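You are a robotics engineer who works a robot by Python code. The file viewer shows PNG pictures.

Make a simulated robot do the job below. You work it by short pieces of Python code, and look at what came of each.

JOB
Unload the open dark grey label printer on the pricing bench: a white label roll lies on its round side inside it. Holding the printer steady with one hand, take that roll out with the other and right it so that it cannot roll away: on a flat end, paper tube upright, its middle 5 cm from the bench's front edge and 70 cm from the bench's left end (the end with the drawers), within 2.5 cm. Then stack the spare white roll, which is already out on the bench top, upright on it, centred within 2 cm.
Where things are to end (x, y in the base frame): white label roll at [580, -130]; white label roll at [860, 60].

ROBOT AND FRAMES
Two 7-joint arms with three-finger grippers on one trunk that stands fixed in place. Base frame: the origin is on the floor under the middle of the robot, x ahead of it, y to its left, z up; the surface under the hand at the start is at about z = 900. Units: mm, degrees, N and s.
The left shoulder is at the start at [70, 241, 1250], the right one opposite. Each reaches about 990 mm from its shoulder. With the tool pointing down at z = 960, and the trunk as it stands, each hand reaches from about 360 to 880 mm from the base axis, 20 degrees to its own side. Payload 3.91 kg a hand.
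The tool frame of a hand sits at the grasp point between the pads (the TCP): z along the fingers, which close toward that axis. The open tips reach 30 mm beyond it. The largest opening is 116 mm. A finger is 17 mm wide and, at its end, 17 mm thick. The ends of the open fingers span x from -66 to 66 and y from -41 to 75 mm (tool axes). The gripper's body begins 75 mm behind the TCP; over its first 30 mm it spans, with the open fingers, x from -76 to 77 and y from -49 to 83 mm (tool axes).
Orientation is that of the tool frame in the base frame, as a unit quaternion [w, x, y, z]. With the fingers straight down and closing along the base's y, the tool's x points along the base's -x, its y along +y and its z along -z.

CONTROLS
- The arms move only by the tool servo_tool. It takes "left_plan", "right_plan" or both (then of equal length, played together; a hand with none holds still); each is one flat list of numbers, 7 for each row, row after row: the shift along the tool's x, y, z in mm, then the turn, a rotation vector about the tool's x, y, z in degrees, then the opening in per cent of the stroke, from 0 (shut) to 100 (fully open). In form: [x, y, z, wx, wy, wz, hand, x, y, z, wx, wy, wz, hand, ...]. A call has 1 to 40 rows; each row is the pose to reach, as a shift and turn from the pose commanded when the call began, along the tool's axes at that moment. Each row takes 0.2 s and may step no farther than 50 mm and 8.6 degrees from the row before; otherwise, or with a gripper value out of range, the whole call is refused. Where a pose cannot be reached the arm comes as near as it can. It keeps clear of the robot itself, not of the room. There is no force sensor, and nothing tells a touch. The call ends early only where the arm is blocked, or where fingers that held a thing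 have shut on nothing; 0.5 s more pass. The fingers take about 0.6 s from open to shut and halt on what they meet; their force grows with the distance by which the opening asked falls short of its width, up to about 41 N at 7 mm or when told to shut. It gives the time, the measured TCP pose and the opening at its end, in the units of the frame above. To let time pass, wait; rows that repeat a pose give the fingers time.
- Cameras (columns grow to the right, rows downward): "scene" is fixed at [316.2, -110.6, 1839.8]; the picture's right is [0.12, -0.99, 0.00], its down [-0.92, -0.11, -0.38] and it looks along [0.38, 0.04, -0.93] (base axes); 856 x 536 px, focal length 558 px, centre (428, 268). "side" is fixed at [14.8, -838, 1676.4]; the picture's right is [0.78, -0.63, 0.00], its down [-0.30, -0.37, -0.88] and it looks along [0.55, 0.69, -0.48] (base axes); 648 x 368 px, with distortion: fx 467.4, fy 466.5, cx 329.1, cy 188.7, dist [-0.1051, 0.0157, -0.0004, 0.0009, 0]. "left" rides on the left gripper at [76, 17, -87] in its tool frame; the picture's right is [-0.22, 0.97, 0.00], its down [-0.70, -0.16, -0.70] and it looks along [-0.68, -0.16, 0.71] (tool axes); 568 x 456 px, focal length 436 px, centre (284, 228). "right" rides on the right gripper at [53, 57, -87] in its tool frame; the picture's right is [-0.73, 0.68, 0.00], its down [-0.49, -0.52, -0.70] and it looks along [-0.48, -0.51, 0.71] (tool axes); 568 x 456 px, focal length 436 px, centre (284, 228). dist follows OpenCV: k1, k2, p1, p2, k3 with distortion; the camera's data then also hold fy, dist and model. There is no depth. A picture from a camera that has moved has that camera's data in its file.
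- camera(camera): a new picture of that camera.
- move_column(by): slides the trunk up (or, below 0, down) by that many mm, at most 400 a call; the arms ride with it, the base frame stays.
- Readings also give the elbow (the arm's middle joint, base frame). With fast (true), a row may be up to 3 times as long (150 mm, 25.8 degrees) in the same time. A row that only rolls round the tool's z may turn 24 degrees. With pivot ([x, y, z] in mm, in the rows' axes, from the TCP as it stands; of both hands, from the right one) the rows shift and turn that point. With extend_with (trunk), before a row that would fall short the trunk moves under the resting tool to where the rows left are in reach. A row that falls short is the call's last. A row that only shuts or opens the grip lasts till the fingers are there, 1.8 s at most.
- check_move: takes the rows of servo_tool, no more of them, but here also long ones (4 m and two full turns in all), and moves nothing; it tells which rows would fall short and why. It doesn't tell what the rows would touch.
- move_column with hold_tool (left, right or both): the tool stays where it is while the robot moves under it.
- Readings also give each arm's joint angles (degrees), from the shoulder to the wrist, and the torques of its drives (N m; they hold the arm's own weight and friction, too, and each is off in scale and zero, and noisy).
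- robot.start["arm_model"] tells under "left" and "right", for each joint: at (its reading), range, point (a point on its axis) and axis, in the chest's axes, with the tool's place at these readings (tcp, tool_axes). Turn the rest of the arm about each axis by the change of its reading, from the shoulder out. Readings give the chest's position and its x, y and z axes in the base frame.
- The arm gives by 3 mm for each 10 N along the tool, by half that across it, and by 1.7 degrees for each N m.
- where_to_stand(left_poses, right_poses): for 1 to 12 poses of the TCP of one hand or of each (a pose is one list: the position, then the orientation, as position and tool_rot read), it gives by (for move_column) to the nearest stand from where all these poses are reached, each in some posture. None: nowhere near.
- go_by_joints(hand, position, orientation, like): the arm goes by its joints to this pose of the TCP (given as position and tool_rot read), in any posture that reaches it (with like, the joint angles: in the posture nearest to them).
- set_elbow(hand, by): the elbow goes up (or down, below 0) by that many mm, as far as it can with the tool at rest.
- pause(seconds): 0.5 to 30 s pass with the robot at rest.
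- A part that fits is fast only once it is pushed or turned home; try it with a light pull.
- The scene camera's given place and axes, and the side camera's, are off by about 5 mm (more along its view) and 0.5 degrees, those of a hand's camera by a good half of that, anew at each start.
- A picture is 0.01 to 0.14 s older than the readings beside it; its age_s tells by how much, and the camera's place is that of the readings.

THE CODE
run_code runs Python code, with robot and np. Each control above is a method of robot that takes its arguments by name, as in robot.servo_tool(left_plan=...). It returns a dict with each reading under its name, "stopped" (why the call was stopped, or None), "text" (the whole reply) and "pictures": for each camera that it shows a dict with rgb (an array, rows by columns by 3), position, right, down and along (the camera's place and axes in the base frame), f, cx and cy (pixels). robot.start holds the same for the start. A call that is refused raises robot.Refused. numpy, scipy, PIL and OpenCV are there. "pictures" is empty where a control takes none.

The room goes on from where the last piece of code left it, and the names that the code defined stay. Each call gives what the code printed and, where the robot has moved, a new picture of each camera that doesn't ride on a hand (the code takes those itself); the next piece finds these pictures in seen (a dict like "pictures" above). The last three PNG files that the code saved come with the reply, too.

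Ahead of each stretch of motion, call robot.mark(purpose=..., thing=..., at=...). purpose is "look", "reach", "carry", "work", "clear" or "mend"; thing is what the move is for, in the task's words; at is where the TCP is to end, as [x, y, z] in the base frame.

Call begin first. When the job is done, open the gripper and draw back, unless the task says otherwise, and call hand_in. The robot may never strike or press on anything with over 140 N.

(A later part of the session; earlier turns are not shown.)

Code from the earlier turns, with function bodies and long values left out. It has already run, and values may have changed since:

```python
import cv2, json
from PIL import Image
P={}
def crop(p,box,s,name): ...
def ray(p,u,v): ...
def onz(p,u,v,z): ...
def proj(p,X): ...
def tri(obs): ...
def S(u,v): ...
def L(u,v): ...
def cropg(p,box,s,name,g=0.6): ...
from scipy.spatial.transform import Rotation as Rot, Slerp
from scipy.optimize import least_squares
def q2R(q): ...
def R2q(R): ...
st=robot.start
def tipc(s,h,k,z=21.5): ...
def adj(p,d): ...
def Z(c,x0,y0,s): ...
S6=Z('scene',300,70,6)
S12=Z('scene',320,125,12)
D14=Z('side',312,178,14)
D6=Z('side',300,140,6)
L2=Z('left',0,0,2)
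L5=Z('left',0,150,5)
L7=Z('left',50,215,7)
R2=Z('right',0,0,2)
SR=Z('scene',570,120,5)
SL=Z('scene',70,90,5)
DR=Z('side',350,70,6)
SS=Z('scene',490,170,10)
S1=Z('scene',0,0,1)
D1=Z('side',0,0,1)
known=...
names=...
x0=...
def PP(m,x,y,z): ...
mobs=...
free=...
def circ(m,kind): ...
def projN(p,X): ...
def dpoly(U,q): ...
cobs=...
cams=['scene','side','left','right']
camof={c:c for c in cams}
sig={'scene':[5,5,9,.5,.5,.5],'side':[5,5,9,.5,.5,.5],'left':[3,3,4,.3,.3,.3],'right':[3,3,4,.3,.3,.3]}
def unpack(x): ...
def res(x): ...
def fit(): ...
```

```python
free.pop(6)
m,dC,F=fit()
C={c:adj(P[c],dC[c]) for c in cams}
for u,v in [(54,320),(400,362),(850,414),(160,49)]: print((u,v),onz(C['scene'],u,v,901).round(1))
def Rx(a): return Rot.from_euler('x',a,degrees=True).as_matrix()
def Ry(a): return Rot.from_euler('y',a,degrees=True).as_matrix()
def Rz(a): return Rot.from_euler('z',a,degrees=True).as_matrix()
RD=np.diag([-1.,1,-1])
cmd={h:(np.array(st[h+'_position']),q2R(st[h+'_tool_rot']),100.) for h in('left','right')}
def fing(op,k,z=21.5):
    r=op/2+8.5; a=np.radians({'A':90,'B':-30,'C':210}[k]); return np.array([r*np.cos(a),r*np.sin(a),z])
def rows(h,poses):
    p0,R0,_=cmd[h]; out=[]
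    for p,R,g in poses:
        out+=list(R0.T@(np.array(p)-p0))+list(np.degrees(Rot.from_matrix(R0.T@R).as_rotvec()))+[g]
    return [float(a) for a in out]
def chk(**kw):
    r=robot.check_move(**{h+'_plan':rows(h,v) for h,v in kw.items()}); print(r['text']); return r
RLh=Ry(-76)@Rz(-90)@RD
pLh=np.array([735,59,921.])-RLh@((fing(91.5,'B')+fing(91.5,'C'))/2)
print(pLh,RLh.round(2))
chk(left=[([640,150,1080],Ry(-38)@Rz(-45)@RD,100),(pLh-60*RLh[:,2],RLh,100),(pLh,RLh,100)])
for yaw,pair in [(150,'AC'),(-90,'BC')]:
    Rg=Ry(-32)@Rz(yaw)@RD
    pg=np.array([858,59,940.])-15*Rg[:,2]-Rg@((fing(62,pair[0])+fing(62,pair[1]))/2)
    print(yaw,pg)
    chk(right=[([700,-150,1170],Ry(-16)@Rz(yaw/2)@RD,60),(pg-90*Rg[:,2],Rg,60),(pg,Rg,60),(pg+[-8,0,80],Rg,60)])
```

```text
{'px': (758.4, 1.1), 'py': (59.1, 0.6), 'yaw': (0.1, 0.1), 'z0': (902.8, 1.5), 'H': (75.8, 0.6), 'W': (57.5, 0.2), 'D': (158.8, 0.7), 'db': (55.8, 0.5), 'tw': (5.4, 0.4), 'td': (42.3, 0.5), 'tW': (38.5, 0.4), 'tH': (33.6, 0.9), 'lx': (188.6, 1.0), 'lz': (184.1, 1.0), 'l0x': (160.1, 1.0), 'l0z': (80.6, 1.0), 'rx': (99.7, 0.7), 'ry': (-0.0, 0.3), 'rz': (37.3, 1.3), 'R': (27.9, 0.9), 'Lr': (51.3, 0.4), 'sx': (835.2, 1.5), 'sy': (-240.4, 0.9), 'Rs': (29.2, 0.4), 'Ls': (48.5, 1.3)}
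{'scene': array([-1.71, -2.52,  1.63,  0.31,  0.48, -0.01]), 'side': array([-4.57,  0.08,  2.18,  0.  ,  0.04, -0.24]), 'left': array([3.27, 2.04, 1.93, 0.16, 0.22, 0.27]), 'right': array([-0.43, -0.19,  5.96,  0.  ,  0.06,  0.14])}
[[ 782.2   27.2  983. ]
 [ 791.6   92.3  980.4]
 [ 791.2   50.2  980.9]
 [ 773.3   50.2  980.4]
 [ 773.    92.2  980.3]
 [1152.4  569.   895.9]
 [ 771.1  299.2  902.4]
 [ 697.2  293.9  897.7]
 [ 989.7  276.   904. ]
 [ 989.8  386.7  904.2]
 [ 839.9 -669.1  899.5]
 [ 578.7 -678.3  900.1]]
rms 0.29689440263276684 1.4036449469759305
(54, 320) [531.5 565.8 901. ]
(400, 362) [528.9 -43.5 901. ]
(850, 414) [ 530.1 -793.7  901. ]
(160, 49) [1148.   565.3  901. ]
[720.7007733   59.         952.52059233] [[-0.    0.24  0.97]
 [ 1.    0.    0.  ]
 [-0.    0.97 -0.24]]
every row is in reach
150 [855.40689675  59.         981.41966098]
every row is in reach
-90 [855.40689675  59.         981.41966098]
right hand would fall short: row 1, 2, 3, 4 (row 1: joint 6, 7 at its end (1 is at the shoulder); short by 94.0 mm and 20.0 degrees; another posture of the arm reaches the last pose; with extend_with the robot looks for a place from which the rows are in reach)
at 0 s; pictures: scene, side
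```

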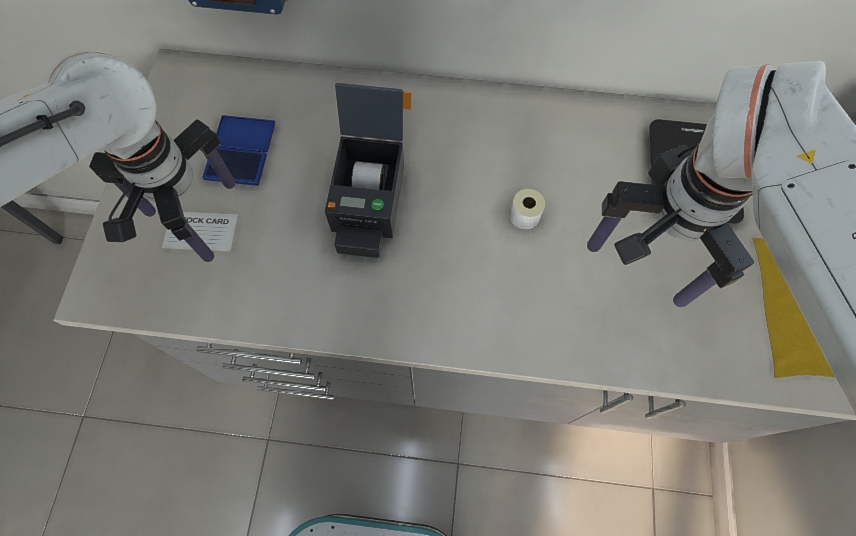

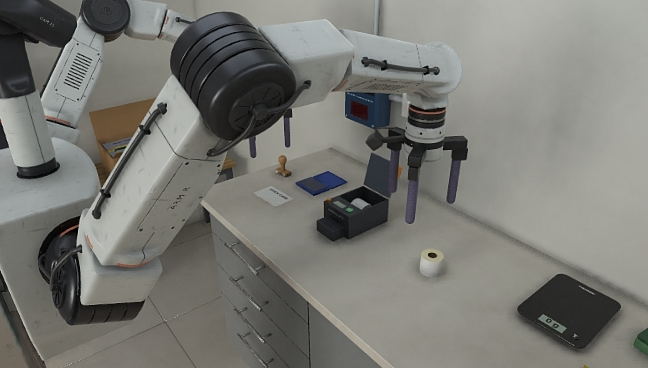

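```python
from scipy.interpolate import CubicSpline, PchipInterpolator
from scipy.spatial.transform import RotationSpline
AM=st['arm_model']
def fk(h,q,s=st):
    a=AM[h]; R=np.eye(3); t=np.zeros(3); pts=[]; ax=[]
    for i in range(7):
        p=np.array(a['point'][i]); w=np.array(a['axis'][i]); w=w/np.linalg.norm(w)
        pts.append(R@p+t); ax.append(R@w)
        Ri=Rot.from_rotvec(w*np.radians(q[i]-a['at'][i])).as_matrix()
        t=R@(p-Ri@p)+t; R=R@Ri
    Cc=np.array(s['chest axes']).T; c=np.array(s['chest position'])
    return Cc@(R@np.array(a['tcp'])+t)+c, Cc@R@np.array(a['tool_axes']).T, np.array(pts)@Cc.T+c, np.array(ax)@Cc.T
def ik(h,q,p,R,s=st):
    q=np.array(q,float); rg=np.array(AM[h]['range'])
    for it in range(60):
        pp,RR,pts,ax=fk(h,q,s); e=np.r_[(p-pp)/300,Rot.from_matrix(R@RR.T).as_rotvec()]
        if np.linalg.norm(e)<1e-3: break
        J=np.vstack([np.cross(ax,pp-pts).T/300,ax.T])
        q=np.clip(q+np.degrees(J.T@np.linalg.solve(J@J.T+1e-3*np.eye(6),e)),rg[:,0],rg[:,1])
    return q,np.linalg.norm(e),pts
def path(start,wps,n=None,vs=35,va=7.0,ease=0.6):
    K=[start]+list(wps); p=np.array([k[0] for k in K],float); Rs=Rot.from_matrix([k[1] for k in K]); g=np.array([k[2] for k in K],float)
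    d=[max(np.linalg.norm(p[i+1]-p[i])/vs,np.degrees((Rs[i].inv()*Rs[i+1]).magnitude())/va,0.5) for i in range(len(K)-1)]
    t=np.r_[0,np.cumsum(d)]; fp=PchipInterpolator(t,p); fg=PchipInterpolator(t,g); fr=Slerp(t,Rs)
    def mk(n):
        w=np.ones(n)
        if n>=4: w[0]=w[-1]=0.4; w[1]=w[-2]=0.8
        u=np.minimum(np.cumsum(w)/w.sum()*t[-1],t[-1])
        return [(fp(a),fr(a).as_matrix(),float(np.clip(fg(a),0,100))) for a in u]
    return mk(n or int(np.ceil(t[-1]+1.6)))
def dry(h,q,poses,every=4):
    for i,(p,R,g) in enumerate(poses):
        q,e,pts=ik(h,q,p,R)
        if i%every==0 or i==len(poses)-1: print(i,p.round(),q.round(),round(e,3),'elb',pts[3].round(),'wr',pts[5].round())
    return q
pl=path(cmd['left'],[([665,130,1050],Ry(-50)@Rz(-62)@RD,100),(pLh-55*RLh[:,2]+[0,0,10],RLh,100),(pLh,RLh,100)])
qL=dry('left',st['left_joint angles'],pl)
Rg=Ry(-32)@Rz(150)@RD
def mid(op): return (fing(op,'A')+fing(op,'C'))/2
rollT=mid(62)+[0,0,15]
pg=np.array([858,59,940.])-Rg@rollT
print('right in'); pr=path(cmd['right'],[([720,-120,1180],Ry(-20)@Rz(90)@RD,70),(pg-90*Rg[:,2],Rg,62),(pg,Rg,62)])
q=dry('right',st['right_joint angles'],pr)
def Rplace(yaw,phi): return Rz(yaw)@Ry(-(90-phi))@Rz(240)@RD
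Rp=Rplace(30,35); print('up axis',Rp@(fing(62,'A')-fing(62,'C')))
pp=np.array([598,-122,940.])-Rp@rollT
print('carry'); pc=path(pr[-1],[(pg+[-8,0,85],Rg,50),([720,-110,1080],Rz(20)@Ry(-42)@Rz(180)@RD,50),(pp+[0,0,50],Rp,50),(pp,Rp,50)])
q=dry('right',q,pc)
Rs_=Ry(-4)@Rz(240)@RD
print('spare'); ps=path(pc[-1],[(pp+[-35,-20,0],Rp,70),(pp+[-35,-40,100],Rp,70),([828,-240,1040],Rs_,80),([835,-240,945],Rs_,80)])
q=dry('right',q,ps)
r=chk(right=pr[3::4]+[pr[-1]]+pc[2::3]+[pc[-1]]+ps[2::3]+[ps[-1]])
```

```text
0 [ 648.  248. 1161.] [148.  15.  14.  89.  -4. -72.  34.] 0.0 elb [ 291.  328. 1538.] wr [ 641.  244. 1386.]
4 [ 656.  210. 1127.] [151.   9.  15. 103. -28. -45.  25.] 0.0 elb [ 277.  289. 1556.] wr [ 585.  184. 1339.]
8 [ 662.  166. 1085.] [153. -16.   5. 114. -56.  -4.  28.] 0.001 elb [ 263.  138. 1552.] wr [ 527.  144. 1264.]
12 [ 665.  116. 1038.] [145. -23.   8. 120.   8.  35. -67.] 0.001 elb [ 292.   92. 1510.] wr [ 482.  113. 1169.]
16 [667.  60. 983.] [ 127.  -23.   14.  114.    7.   76. -112.] 0.001 elb [ 361.   89. 1426.] wr [ 451.   58. 1047.]
19 [721.  59. 953.] [ 117.  -21.   10.  102.    4.   75. -116.] 0.0 elb [ 392.  103. 1380.] wr [ 502.   59. 1007.]
right in
0 [ 624. -339. 1255.] [156.  25.  13.  85. 124.  90. 161.] 0.001 elb [ 241. -389. 1547.] wr [ 623. -336. 1480.]
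4 [ 648. -281. 1244.] [153.  22.  20.  87. 121.  83. 149.] 0.0 elb [ 257. -371. 1545.] wr [ 626. -267. 1468.]
8 [ 677. -215. 1221.] [148.  20.  27.  88. 117.  74. 136.] 0.0 elb [ 282. -353. 1535.] wr [ 629. -199. 1441.]
12 [ 708. -146. 1192.] [142.  17.  34.  87. 114.  66. 122.] 0.0 elb [ 315. -331. 1516.] wr [ 638. -140. 1405.]
16 [ 741.  -62. 1156.] [134.   9.  38.  81. 109.  60. 107.] 0.0 elb [ 354. -276. 1489.] wr [ 652.  -56. 1362.]
20 [ 778.   34. 1102.] [124.  -4.  40.  69. 104.  56.  91.] 0.0 elb [ 390. -198. 1436.] wr [ 670.   39. 1300.]
24 [ 832.   59. 1020.] [110.  -9.  38.  53. 100.  51.  74.] 0.0 elb [ 421. -162. 1348.] wr [ 713.   59. 1210.]
26 [855.  59. 981.] [102. -12.  38.  42. 101.  52.  69.] 0.0 elb [ 428. -147. 1297.] wr [ 736.   59. 1172.]
up axis [33.98440385 19.62090471 56.04311191]
carry
0 [855.  59. 999.] [103. -11.  39.  43. 101.  53.  68.] 0.001 elb [ 426. -149. 1309.] wr [ 736.   59. 1190.]
4 [ 830.   37. 1072.] [117.  -4.  40.  62.  99.  48.  66.] 0.0 elb [ 412. -196. 1393.] wr [ 702.   28. 1257.]
8 [ 750.  -88. 1079.] [133.  15.  30.  98.  81.  24.  70.] 0.0 elb [ 355. -319. 1478.] wr [ 609. -126. 1251.]
12 [ 674. -114. 1076.] [139.  25.  27. 116.  41.  25.  78.] 0.0 elb [ 318. -384. 1489.] wr [ 523. -171. 1233.]
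16 [ 596. -119. 1052.] [139.  33.  25. 131.   8.  37.  71.] 0.0 elb [ 302. -431. 1472.] wr [ 436. -191. 1193.]
20 [ 562. -120. 1005.] [133.  35.  21. 135. -17.  44.  60.] 0.0 elb [ 320. -443. 1439.] wr [ 403. -212. 1134.]
22 [ 562. -120.  961.] [124.  35.  22. 132. -23.  48.  59.] 0.0 elb [ 345. -443. 1401.] wr [ 403. -212. 1090.]
spare
0 [ 547. -128.  961.] [125.  37.  20. 134. -25.  50.  58.] 0.0 elb [ 338. -453. 1401.] wr [ 387. -220. 1090.]
4 [ 527. -160. 1061.] [150.  41.  11. 143. -14.  36.  59.] 0.0 elb [ 239. -479. 1481.] wr [ 368. -252. 1190.]
8 [ 640. -200. 1058.] [149.  12.   6. 117.  24.  -3.  77.] 0.0 elb [ 284. -316. 1546.] wr [ 525. -248. 1245.]
12 [ 807. -237. 1046.] [121.  -7. -13.  60.  38. -62. 122.] 0.0 elb [ 403. -203. 1414.] wr [ 763. -246. 1267.]
16 [ 835. -240.  962.] [100.  -4. -15.  30.  39. -79. 138.] 0.0 elb [ 441. -222. 1285.] wr [ 819. -240. 1186.]
17 [ 835. -240.  945.] [ 98.  -4. -15.  29.  39. -78. 138.] 0.001 elb [ 442. -224. 1272.] wr [ 819. -240. 1169.]
right hand would fall short: row 10, 11, 12, 13, 14, 15, 16, 17, 18, 19, 20, 21, 22 (row 10: joint 3, 7 at its end (1 is at the shoulder); short by 51.0 mm and 153.0 degrees; another posture of the arm reaches the last pose; with extend_with the robot looks for a place from which the rows are in reach)
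at 0 s; pictures: scene, side
```

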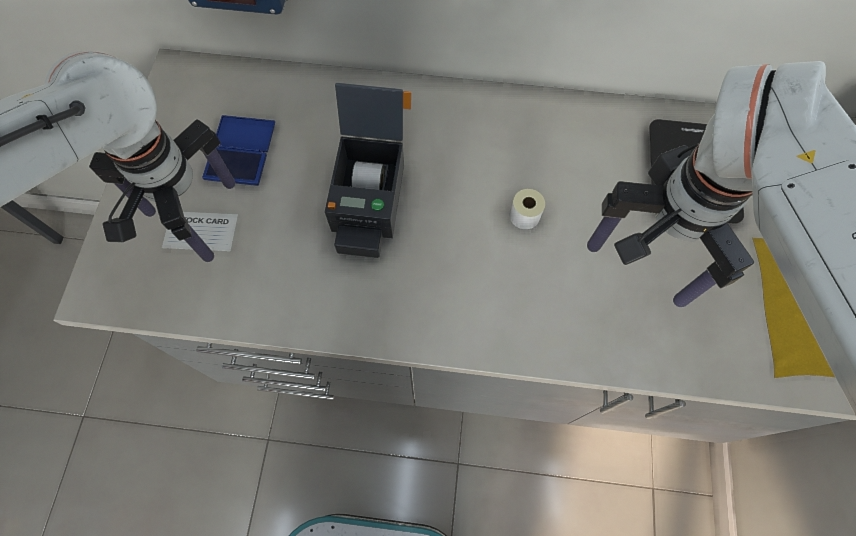

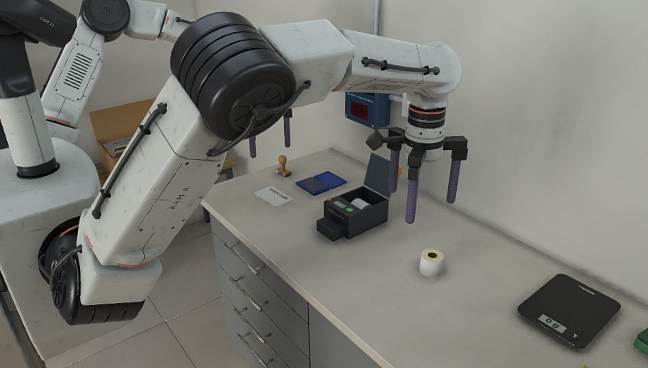

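```python
def rows(h,poses):
    p0,R0,_=cmd[h]; out=[]; prev=np.zeros(3)
    for p,R,g in poses:
        w=np.degrees(Rot.from_matrix(R0.T@R).as_rotvec()); n=np.linalg.norm(w)
        if n>1e-6:
            w2=w-360*w/n
            if np.linalg.norm(w2-prev)<np.linalg.norm(w-prev): w=w2
        prev=w
        out+=list(R0.T@(np.array(p)-p0))+list(w)+[g]
    return [float(a) for a in out]
r=chk(right=pr[3::4]+[pr[-1]]+pc[2::3]+[pc[-1]]+ps[2::3]+[ps[-1]]+[([835,-240,945],Rz(240)@RD,80),([820,-240,1040],Rz(240)@RD,80),([580,-130,1040],Rz(240)@RD,80),([580,-130,990],Rz(240)@RD,80)])
pLh=np.array([738,59,922.])-RLh@((fing(91.5,'B')+fing(91.5,'C'))/2)
preL=pLh-55*RLh[:,2]+[0,0,8]
pl=path(cmd['left'],[([662,130,1050],Ry(-50)@Rz(-62)@RD,96),(preL,RLh,93)],n=25)
pr=path(cmd['right'],[([720,-120,1180],Ry(-20)@Rz(90)@RD,76),(pg-90*Rg[:,2],Rg,62)],n=25)
r=chk(left=pl,right=pr)
for h,pz in(('left',pl),('right',pr)):
    a=np.array(rows(h,pz)).reshape(-1,7); d=np.diff(np.r_[np.zeros((1,7)),a],axis=0); print(np.linalg.norm(d[:,:3],axis=1).max(),np.linalg.norm(d[:,3:6],axis=1).max())
```

```text
every row is in reach
every row is in reach
14.205063664341793 5.089664700548672
27.30998505527573 6.6281727087333895
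at 0 s; pictures: scene, side
```

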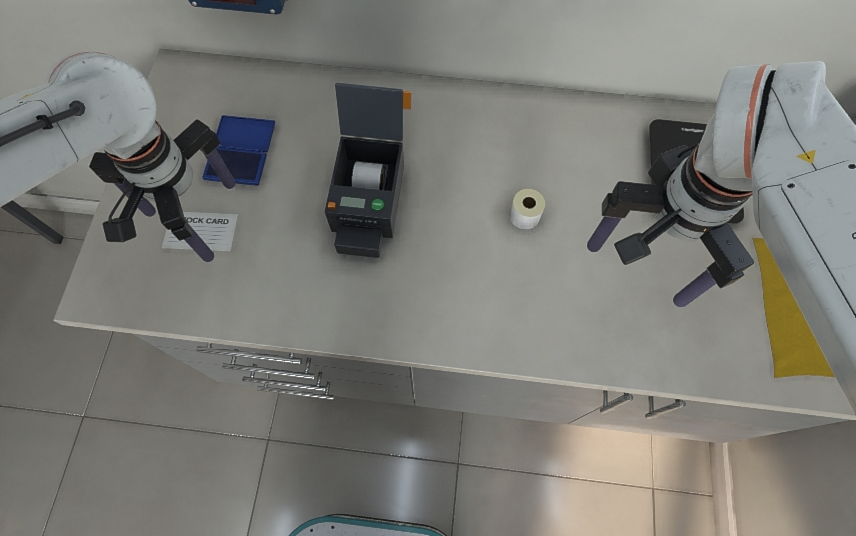

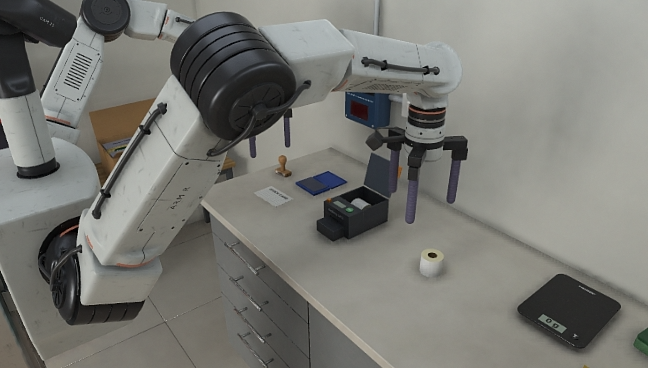

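```python
last=st
def go(**kw):
    global last
    r=robot.servo_tool(**{h+'_plan':rows(h,v) for h,v in kw.items()})
    for h,v in kw.items():
        p,R,g=v[-1]; cmd[h]=(np.array(p,float),R,g)
        print(h,'err',(np.array(r[h+'_position'])-p).round(1),np.degrees(Rot.from_matrix(q2R(r[h+'_tool_rot'])@R.T).as_rotvec()).round(2))
    print(r['stopped']); print(r['text']); last=r; return r
robot.mark(purpose='reach',thing='dark grey label printer',at=[float(a) for a in pLh.round()])
s1=go(left=pl,right=pr)
def snap(tag,cs=('left','right','scene','side')):
    for c in cs: P[c+tag]=robot.camera(camera=c)['pictures'][c]; camof[c+tag]=c
snap('1')
cropg(P['left1'],(0,0,568,456),2,'a.png',0.6);cropg(P['right1'],(0,0,568,456),2,'b.png',0.5)
```

```text
left err [-1.   3.   1.8] [-0.1   0.25  0.13]
right err [ 1.4 -0.5  3.3] [0.05 0.02 0.12]
None
time: 7.8
left_position: [669.3, 62.0, 976.6]
left_tool_rot: [0.434, 0.557, 0.559, 0.434]
left_opening: 106.8
left_joint angles: [120.2, -8.5, 21.4, 114.0, -132.4, -88.7, 99.8]
left_joint torques: [20.2, 4.66, 2.48, -4.87, -0.31, -1.36, 0.05]
left_elbow: [402.3, 175.2, 1404.6]
right_position: [809.1, 58.5, 1061.0]
right_tool_rot: [-0.072, 0.929, -0.248, 0.266]
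right_opening: 72.8
right_joint angles: [117.7, -6.9, 39.5, 62.8, 100.0, 51.7, 78.0]
right_joint torques: [29.47, 5.78, 6.47, -9.61, -0.19, -0.57, -0.16]
right_elbow: [402.8, -174.5, 1394.1]
left joints allow a turn about the tool's z of: [30.0, -130.0]
right joints allow a turn about the tool's z of: [100.0, -250.0]
trunk travel left (down, up): [-787.0, 53.0]
chest position: [5.8, 0.6, 1248.2]
chest axes: [[1.0, 0.0, -0.0047], [0.0, 1.0, -0.0002], [0.0047, 0.0002, 1.0]]
at 8 s; pictures: scene, side, a.png, b.png
```

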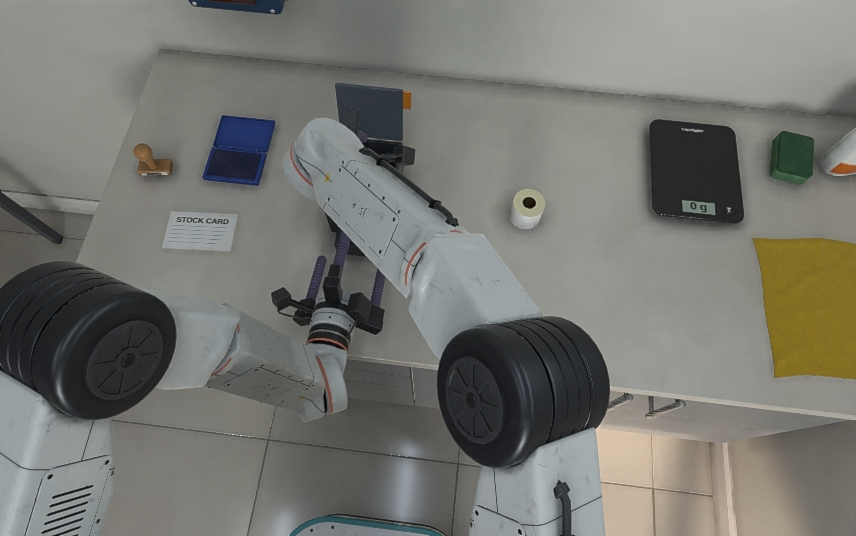

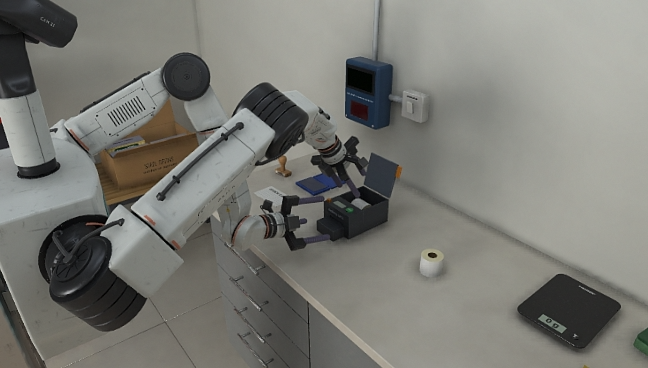

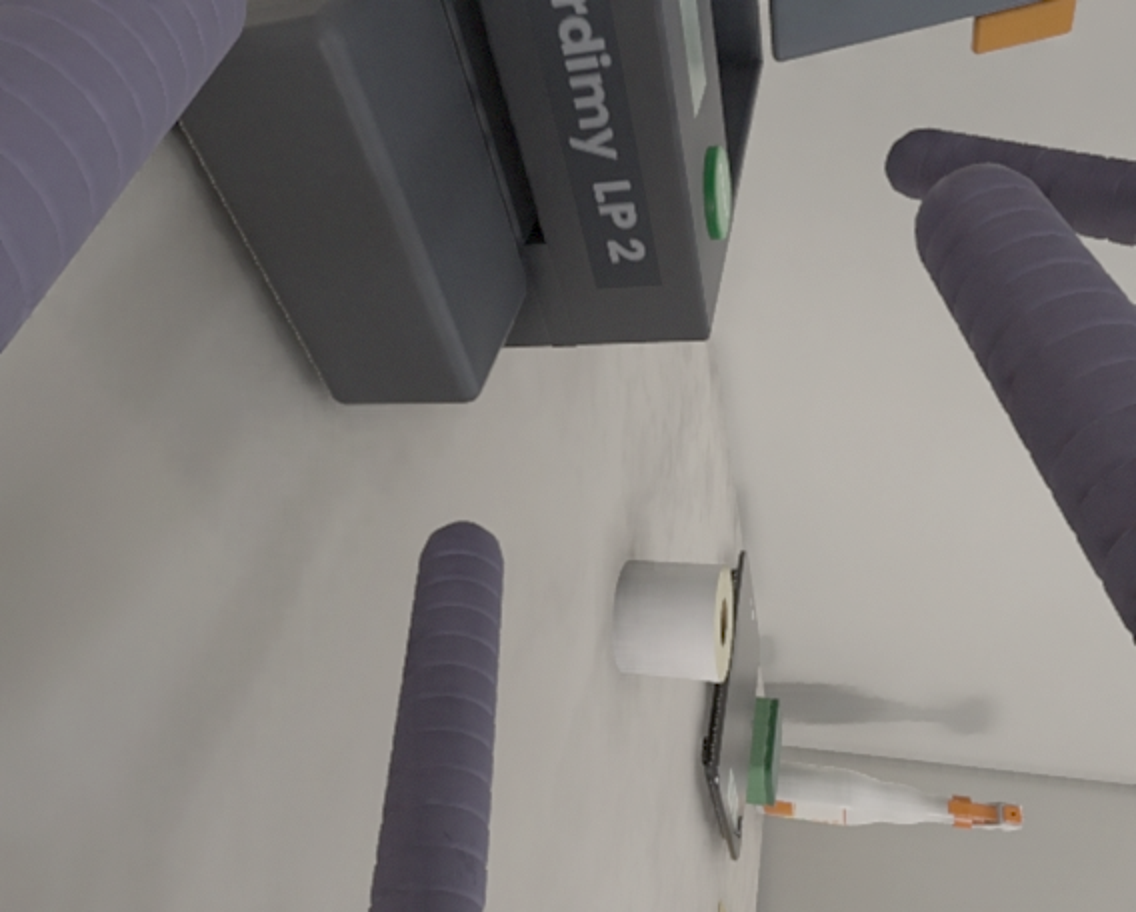

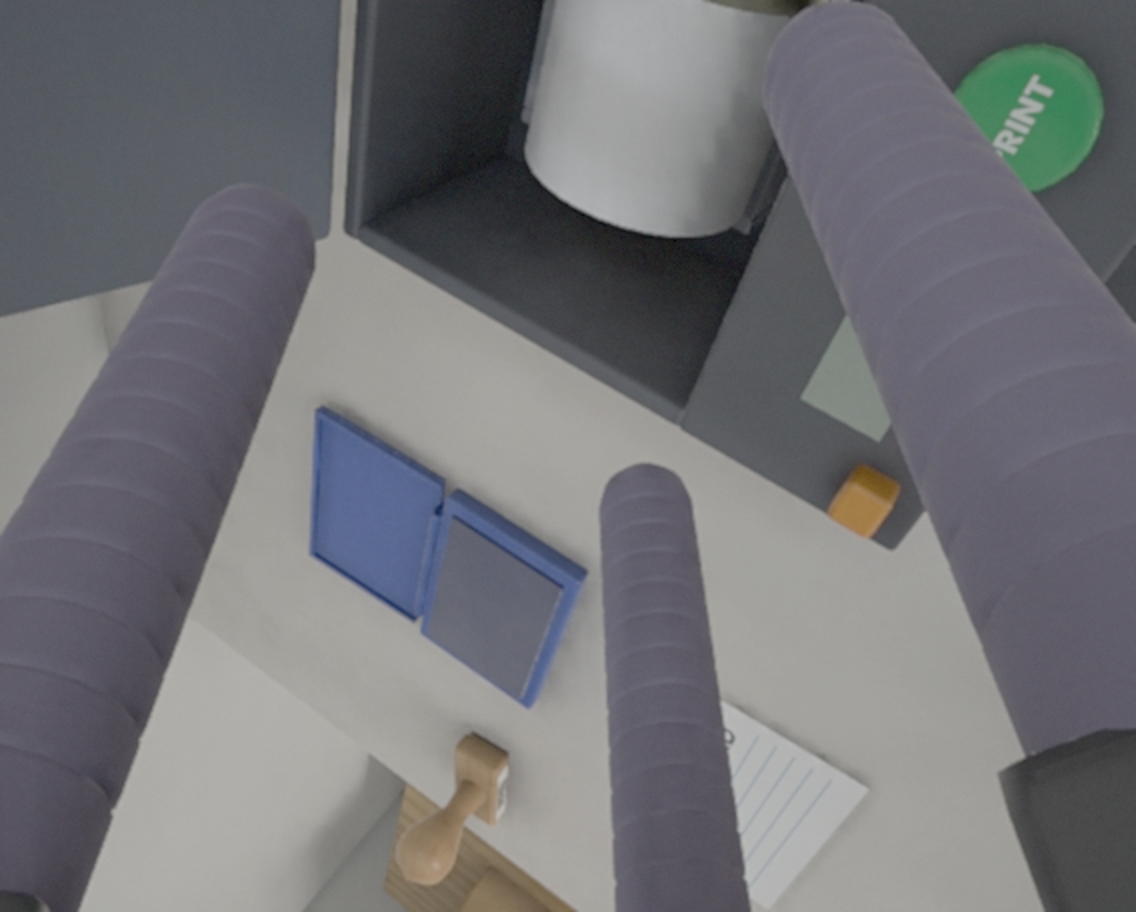

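```python
A1=Z('left1',0,0,2);B1=Z('right1',0,0,2)
mobs[0][1].append(B1(893,550)); mobs[1][1].append(A1(710,340)); mobs[2][1].append(B1(344,234)); mobs[3][1].append(A1(763,62))
mobs[4][1].append(B1(685,408)); mobs[17][1].append(B1(329,239)); mobs[18][1].append(A1(773,62))
mobs[12][1].append(A1(478,402)); mobs[14][1].append(A1(336,404))
mobs.append((lambda m:PP(m,m['D']-m['tw'],m['W']-m['tw'],m['H']),[B1(364,223)]))
free[0]+= [B1(1029,117),A1(724,192)]; free[1].append(B1(801,398)); free[4].append(B1(880,441)); free[3].append(A1(696,116)); free[2].append(A1(706,84))
free[8].append(B1(319,407)); free[9].append(B1(310,554)); free[7].append(B1(869,790))
known+=[(tipc(s1,'left','A'),A1(984,232)),(tipc(s1,'left','C'),A1(462,562)),(tipc(s1,'right','A'),A1(920,163)),
(tipc(s1,'right','A'),B1(839,74)),(tipc(s1,'right','B'),B1(252,244)),(tipc(s1,'right','C'),B1(646,508))]
cobs['rl']+=[B1(525,150),B1(548,190),B1(600,222),B1(670,237),B1(728,229)]
cobs['rr']+=[B1(715,3),B1(780,14)]
cobs['st']+=[A1(715,620),A1(733,625),A1(724,567),A1(722,682)]
cobs['sb']+=[A1(615,618),A1(630,561),A1(624,673)]
x0=dict(m); m,dC,F=fit()
def CC(n): return adj(P[n],dC[camof[n]])
for X,(c,u,v) in known: print(c,(proj(CC(c),X)-[u,v]).round(1))
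def overlay(n,s,name,g=0.6,sc=2,extra=(),box=None):
    p=CC(n); box=box or (0,0,p['rgb'].shape[1],p['rgb'].shape[0]); im=np.array(cropg(p,box,sc,name,g))
    def line(X,col):
        X=np.array(X)
        if ((X-p['position'])@p['along']).min()<5: return
        U=(projN(p,X)-box[:2])*sc; cv2.polylines(im,[np.round(U*16).astype(np.int32)],False,col,1,cv2.LINE_AA,4)
    W,D,H,tw,db=m['W'],m['D'],m['H'],m['tw'],m['db']
    line([PP(m,*a,H) for a in[(0,W),(D,W),(D,-W),(0,-W),(0,W)]],(255,0,0))
    line([PP(m,*a,H) for a in[(db,W-tw),(D-tw,W-tw),(D-tw,tw-W),(db,tw-W),(db,W-tw)]],(255,0,0))
    for z in(0,m['tH']): line([PP(m,*a,z) for a in[(0,m['tW']),(-m['td'],m['tW']),(-m['td'],-m['tW']),(0,-m['tW'])]],(255,0,0))
    for k in('rl','rr','st','sb'): line(circ(m,k),(0,200,0))
    for X in extra: line(X,(0,120,255))
    for h in('left','right'):
        for k in 'ABC':
            c=tipc(s,h,k); d=c-p['position']; d/=np.linalg.norm(d); a=np.cross(d,[0,0,1.]);a/=np.linalg.norm(a);b=np.cross(d,a)
            line([c+8.5*(a*np.cos(t)+b*np.sin(t)) for t in np.linspace(0,6.284,40)],(255,255,0))
    Image.fromarray(im).save(name)
overlay('left1',s1,'a.png');overlay('right1',s1,'b.png',0.5);overlay('side1',s1,'c.png',0.5,6,box=(260,120,460,290))
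```

```text
{'px': (756.8, 0.3), 'py': (59.9, 0.3), 'yaw': (0.2, 0.1), 'z0': (903.4, 0.4), 'H': (76.4, 0.4), 'W': (57.6, 0.2), 'D': (158.6, 0.4), 'db': (55.6, 0.3), 'tw': (5.9, 0.3), 'td': (42.6, 0.4), 'tW': (38.8, 0.3), 'tH': (34.8, 0.4), 'lx': (188.5, 1.0), 'lz': (184.1, 0.8), 'l0x': (159.6, 0.5), 'l0z': (80.6, 0.6), 'rx': (99.3, 0.4), 'ry': (0.2, 0.2), 'rz': (37.1, 0.7), 'R': (28.6, 0.4), 'Lr': (50.9, 0.2), 'sx': (834.1, 0.6), 'sy': (-238.6, 0.6), 'Rs': (29.2, 0.3), 'Ls': (48.1, 0.5)}
{'scene': array([ 2.32, -3.81,  2.28,  0.19,  0.18, -0.08]), 'side': array([-1.37,  0.67,  2.6 ,  0.05, -0.16, -0.18]), 'left': array([ 2.05,  0.74, -0.05,  0.1 ,  0.45,  0.25]), 'right': array([-3.07,  1.11,  7.87,  0.32,  0.41, -0.09])}
[[ 780.5   27.4  983.3]
 [ 790.    93.3  981.3]
 [ 790.1   50.5  980.6]
 [ 771.8   51.4  980.8]
 [ 771.8   93.3  981.1]
 [1149.2  571.   897.4]
 [ 768.6  299.9  904.2]
 [ 695.   294.7  900.3]
 [ 987.7  277.5  904.1]
 [ 988.1  388.3  904.7]
 [ 838.2 -664.4  901. ]
 [ 579.6 -675.6  901.3]]
rms 0.48989441667873285 2.5898472277128066
scene [-0.1  0.2]
scene [0.3 0.4]
scene [ 0.4 -0.4]
scene [ 0.5 -0.5]
scene [ 0.1 -0.6]
side [0.  0.1]
side [0.  0.3]
side [ 0.1 -0.1]
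left [-1.6  6.5]
left [2.  1.8]
right [ 3.7 -5.8]
right [3.7 0.2]
left1 [-0.3 -5.1]
left1 [ 0.4 -2.2]
left1 [ 5.5 -0. ]
right1 [-1.9  1.1]
right1 [-2.9  2.1]
right1 [-1.1  2.3]
at 8 s; pictures: a.png, b.png, c.png
```

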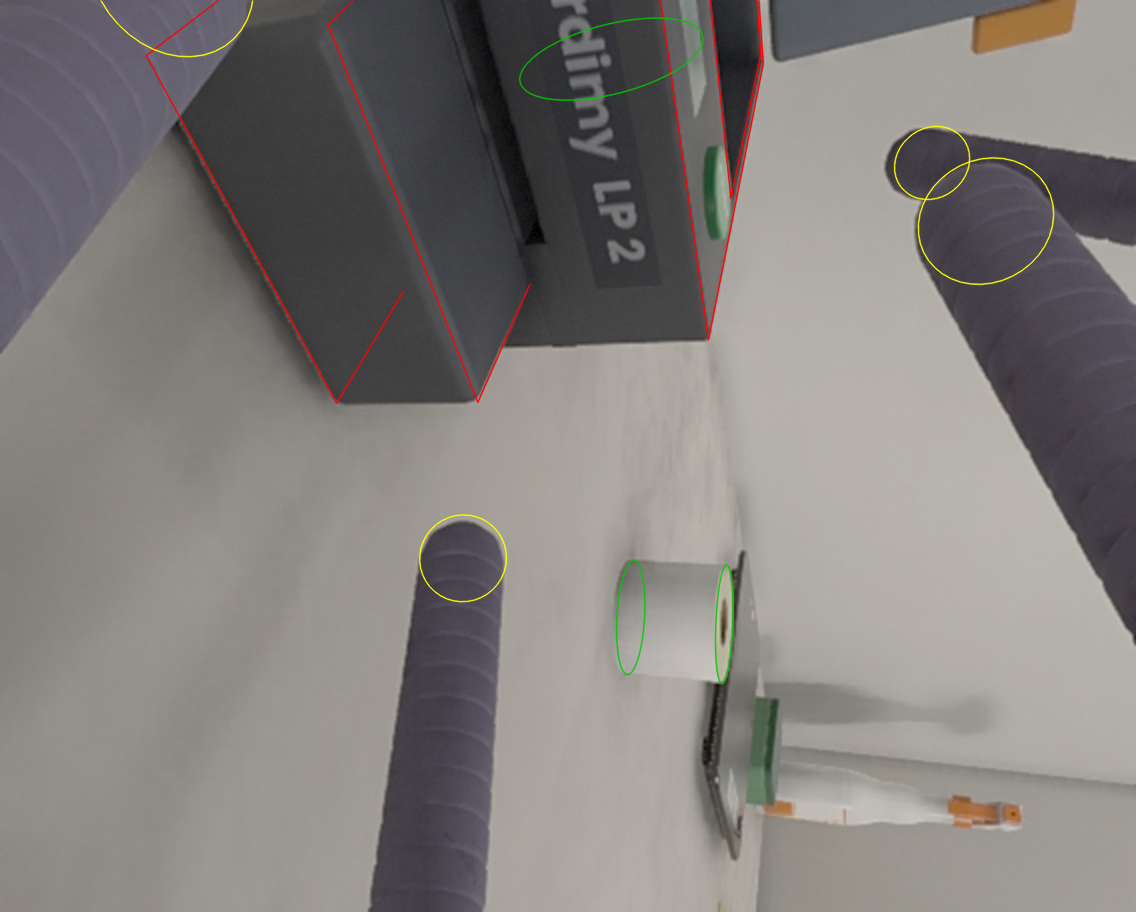

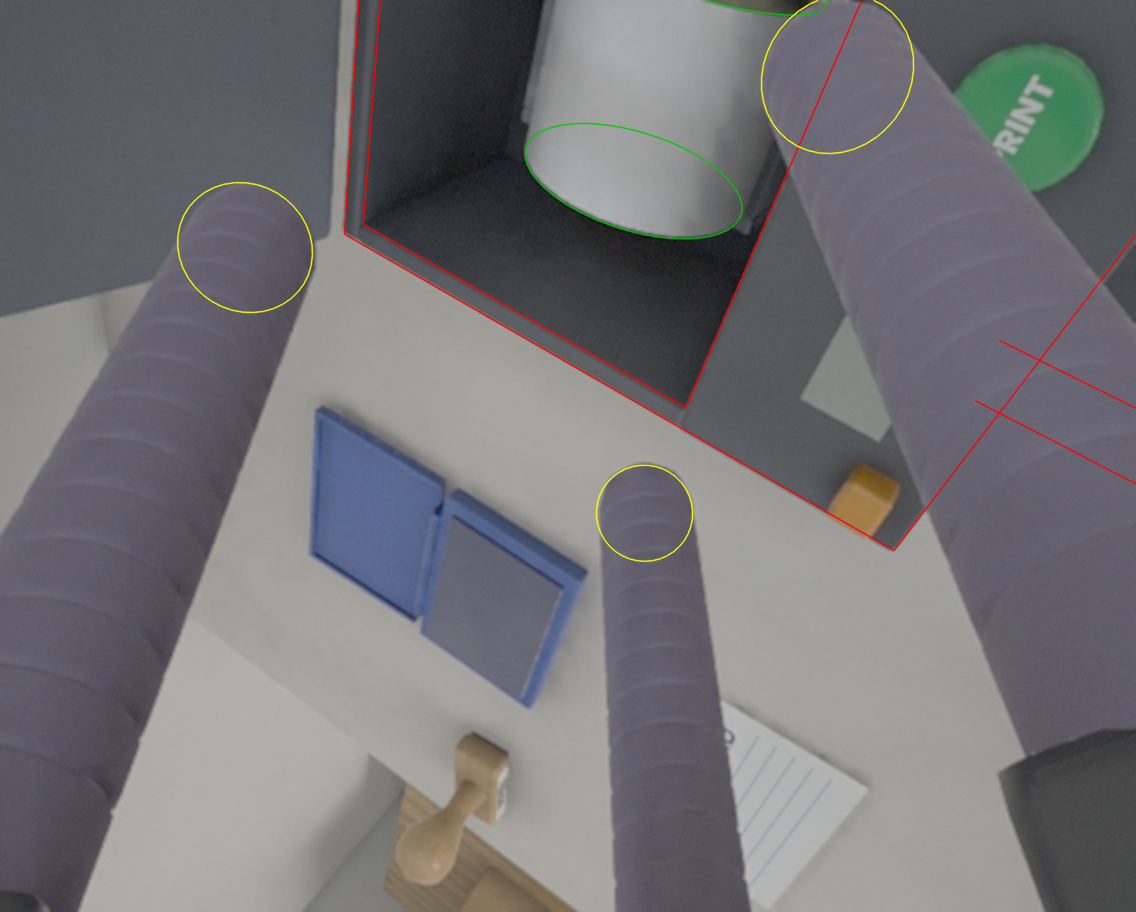

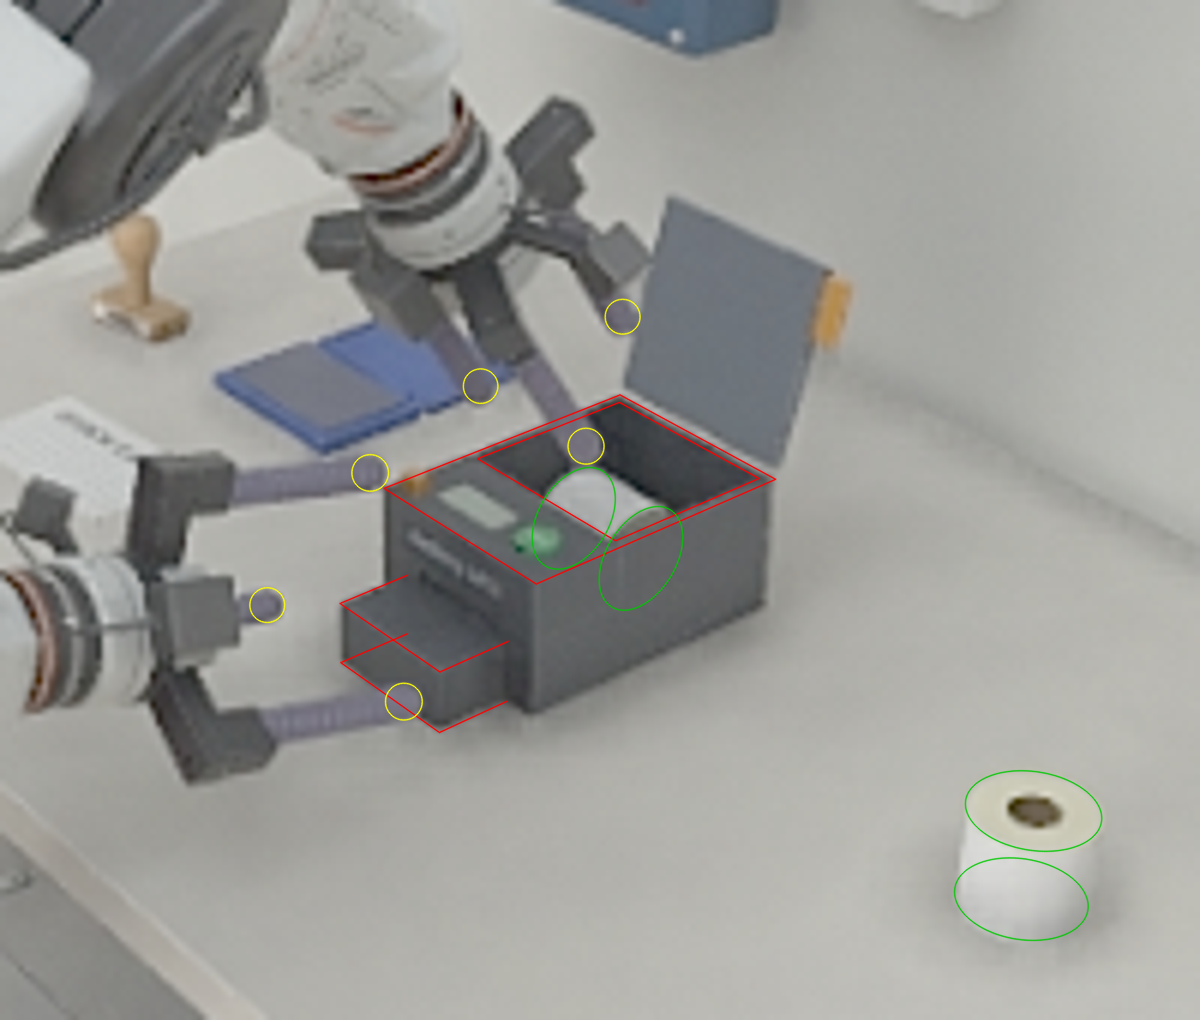

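```python
pLh=np.array([737.5,57.8,921.5])-RLh@((fing(91.5,'B')+fing(91.5,'C'))/2)
robot.mark(purpose='reach',thing='dark grey label printer',at=[float(a) for a in pLh.round()])
pl=path(cmd['left'],[(pLh,RLh,93)],n=5)+[(pLh,RLh,g) for g in(86,80,75)]
s2=go(left=pl)
snap('2')
overlay('left2',s2,'a.png');overlay('right2',s2,'b.png',0.5);overlay('side2',s2,'c.png',0.5,6,box=(260,120,460,290))
```

```text
left err [-3.   2.4  2.8] [0.03 0.25 0.23]
None
time: 14.8
left_position: [720.2, 60.2, 955.8]
left_tool_rot: [0.433, 0.557, 0.559, 0.435]
left_opening: 93.9
left_joint angles: [115.4, -9.2, 18.7, 103.6, -136.6, -81.0, 96.4]
left_joint torques: [21.7, 4.54, 1.64, -6.24, -0.28, -1.73, 0.2]
left_elbow: [413.2, 176.4, 1375.9]
right_position: [809.0, 58.7, 1061.0]
right_tool_rot: [-0.072, 0.929, -0.248, 0.266]
right_opening: 72.8
right_joint angles: [117.7, -6.9, 39.5, 62.8, 100.0, 51.7, 78.0]
right_joint torques: [29.27, 6.09, 6.4, -9.54, -0.21, -0.71, -0.15]
right_elbow: [402.8, -174.5, 1394.1]
left joints allow a turn about the tool's z of: [30.0, -130.0]
trunk travel left (down, up): [-787.0, 53.0]
chest position: [5.8, 0.6, 1248.2]
chest axes: [[1.0, 0.0, -0.0046], [0.0, 1.0, -0.0003], [0.0046, 0.0003, 1.0]]
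at 15 s; pictures: scene, side, a.png, b.png, c.png
```

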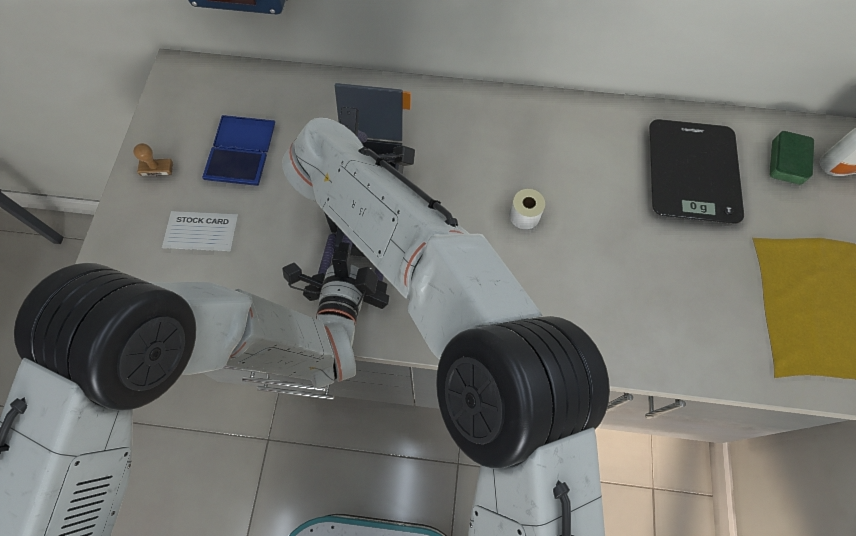

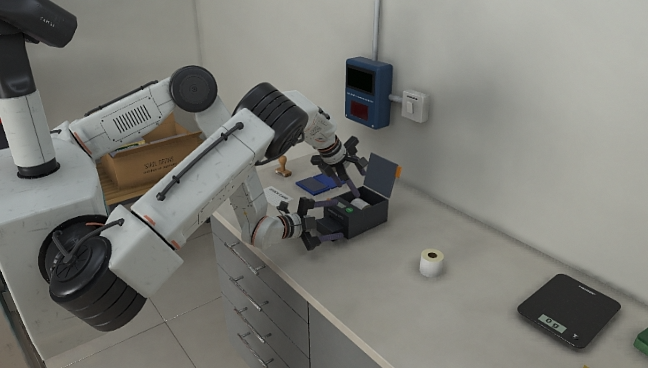

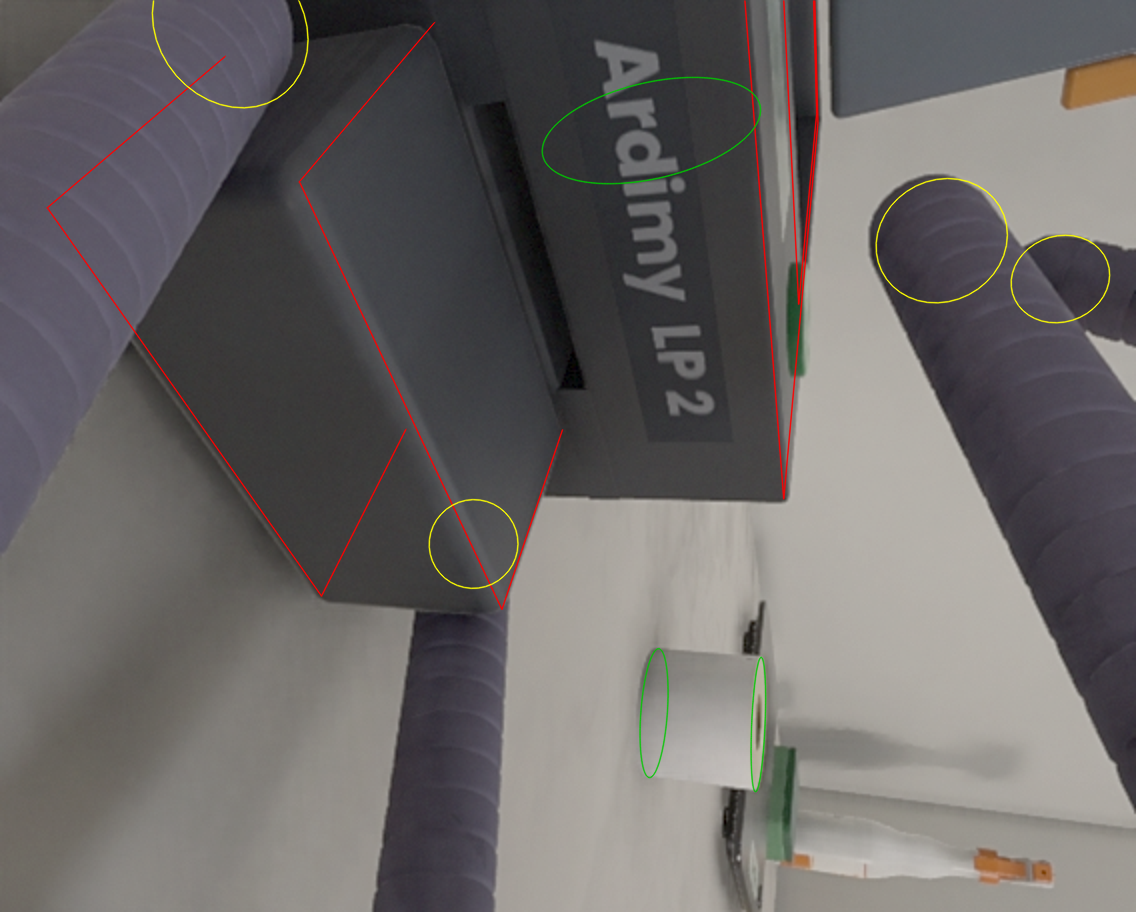

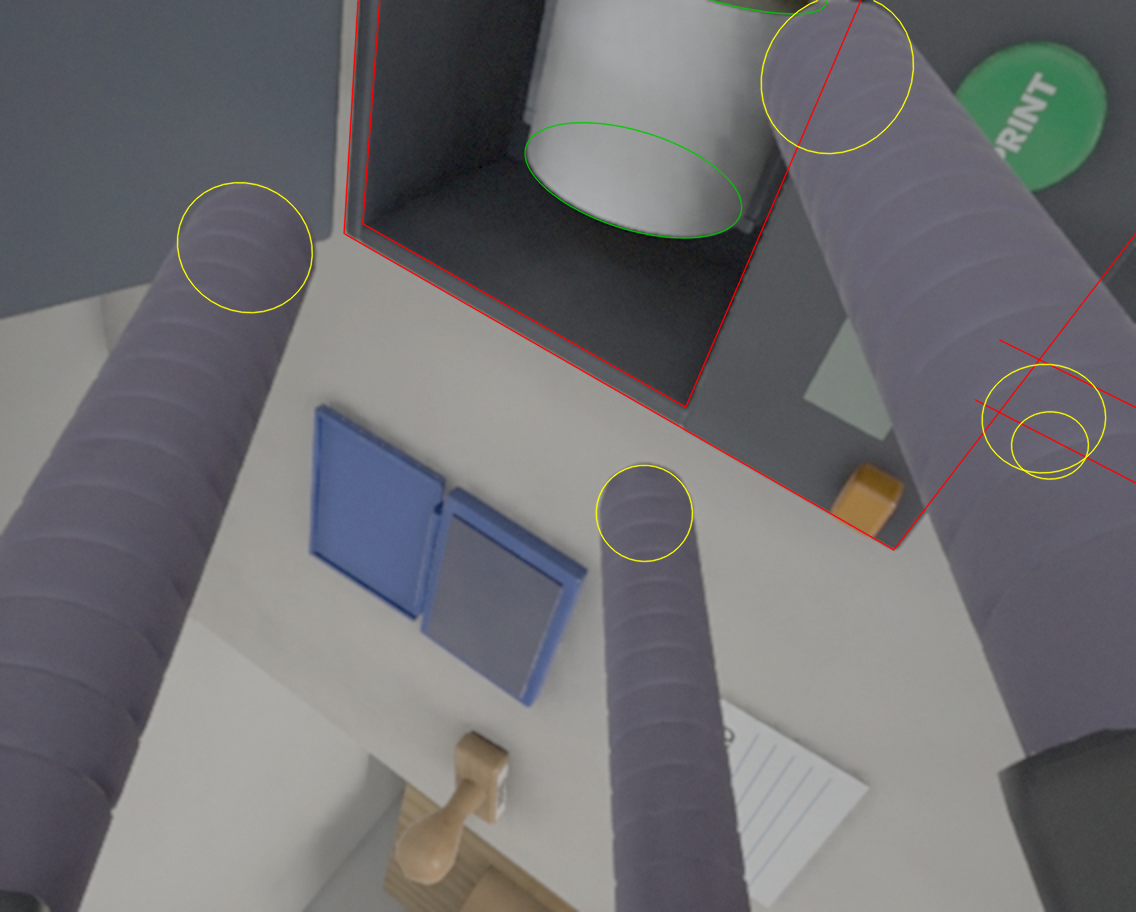

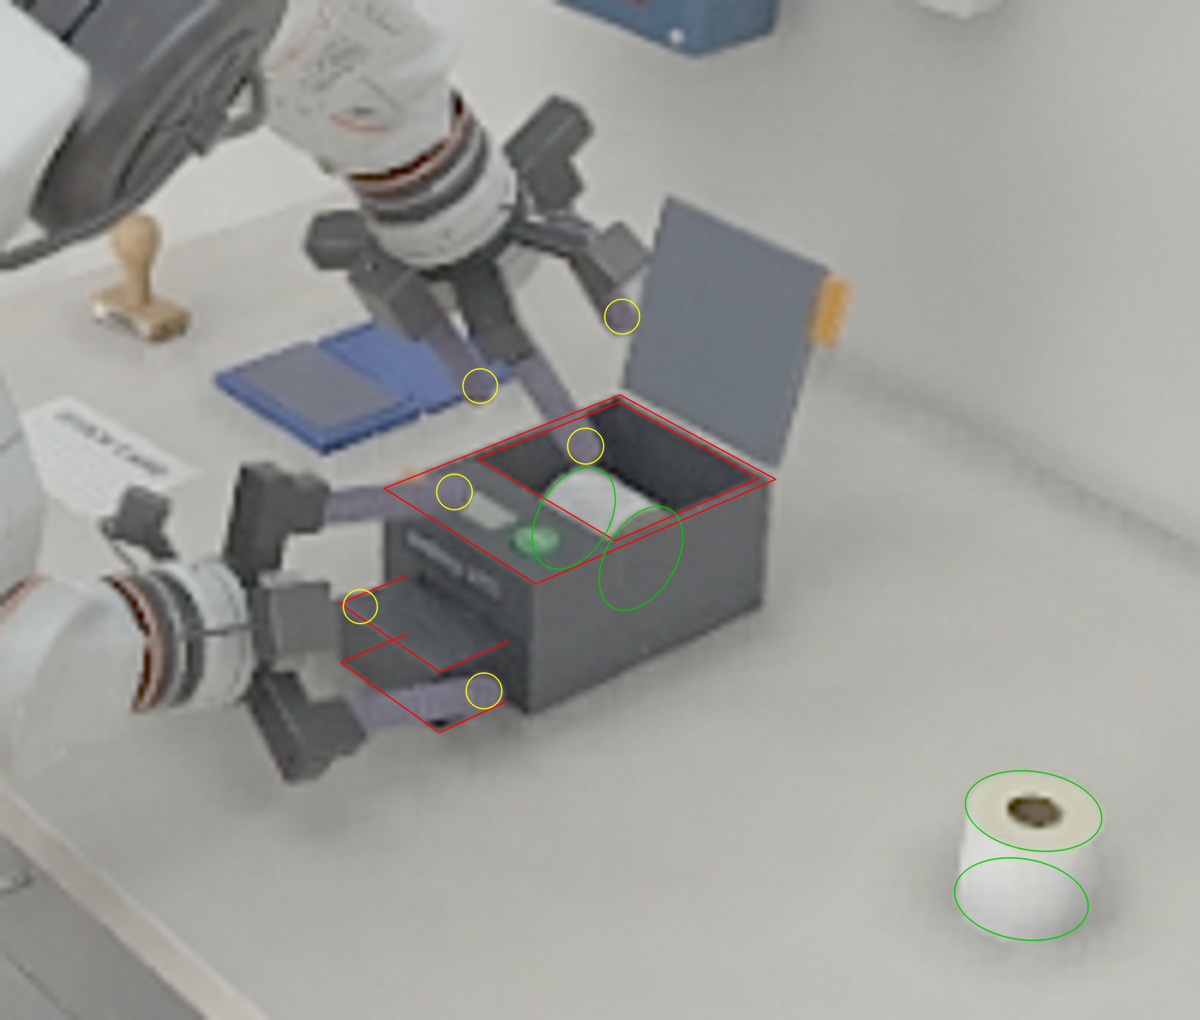

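```python
m['px']-=0.9
rc=PP(m,m['rx'],m['ry'],m['rz']); print(rc)
offR=np.array([1.2,-0.4,2.7]); cmd['right']=(cmd['right'][0]+offR,cmd['right'][1],cmd['right'][2])
Rg=Ry(-35)@Rz(150)@RD
eB=fing(62,'B',0)/np.linalg.norm(fing(62,'B',0))
rollT=mid(62)+[0,0,15]-2*eB
pg=rc-Rg@rollT; print(pg)
robot.mark(purpose='reach',thing='white label roll in the printer',at=[float(a) for a in pg.round()])
s3=go(right=path(cmd['right'],[(pg-55*Rg[:,2]+[2,0,0],Rg,62),(pg,Rg,62)],n=7))
snap('3')
overlay('left3',s3,'a.png');overlay('right3',s3,'b.png',0.5);overlay('side3',s3,'c.png',0.5,6,box=(260,120,460,290))
```

```text
[855.14773096  60.44039538 940.45835341]
[852.02874799  60.44039538 982.83269051]
right err [-0.1  1.4  0.5] [ 0.21  0.12 -0.08]
None
time: 17.5
left_position: [720.0, 60.2, 955.9]
left_tool_rot: [0.433, 0.557, 0.559, 0.435]
left_opening: 93.9
left_joint angles: [115.4, -9.2, 18.7, 103.6, -136.6, -81.1, 96.4]
left_joint torques: [21.84, 4.63, 2.34, -6.32, -0.8, -0.93, -0.11]
left_elbow: [413.2, 176.4, 1375.9]
right_position: [851.9, 61.8, 983.3]
right_tool_rot: [-0.079, 0.921, -0.248, 0.289]
right_opening: 72.8
right_joint angles: [105.1, -10.7, 37.2, 49.1, 96.8, 47.2, 78.3]
right_joint torques: [31.4, 4.29, 5.64, -9.43, -0.26, -0.79, -0.13]
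right_elbow: [425.1, -153.6, 1316.7]
right joints allow a turn about the tool's z of: [100.0, -250.0]
trunk travel left (down, up): [-787.0, 53.0]
chest position: [5.8, 0.7, 1248.2]
chest axes: [[1.0, 0.0, -0.0046], [0.0, 1.0, -0.0003], [0.0046, 0.0003, 1.0]]
at 18 s; pictures: scene, side, a.png, b.png, c.png
```

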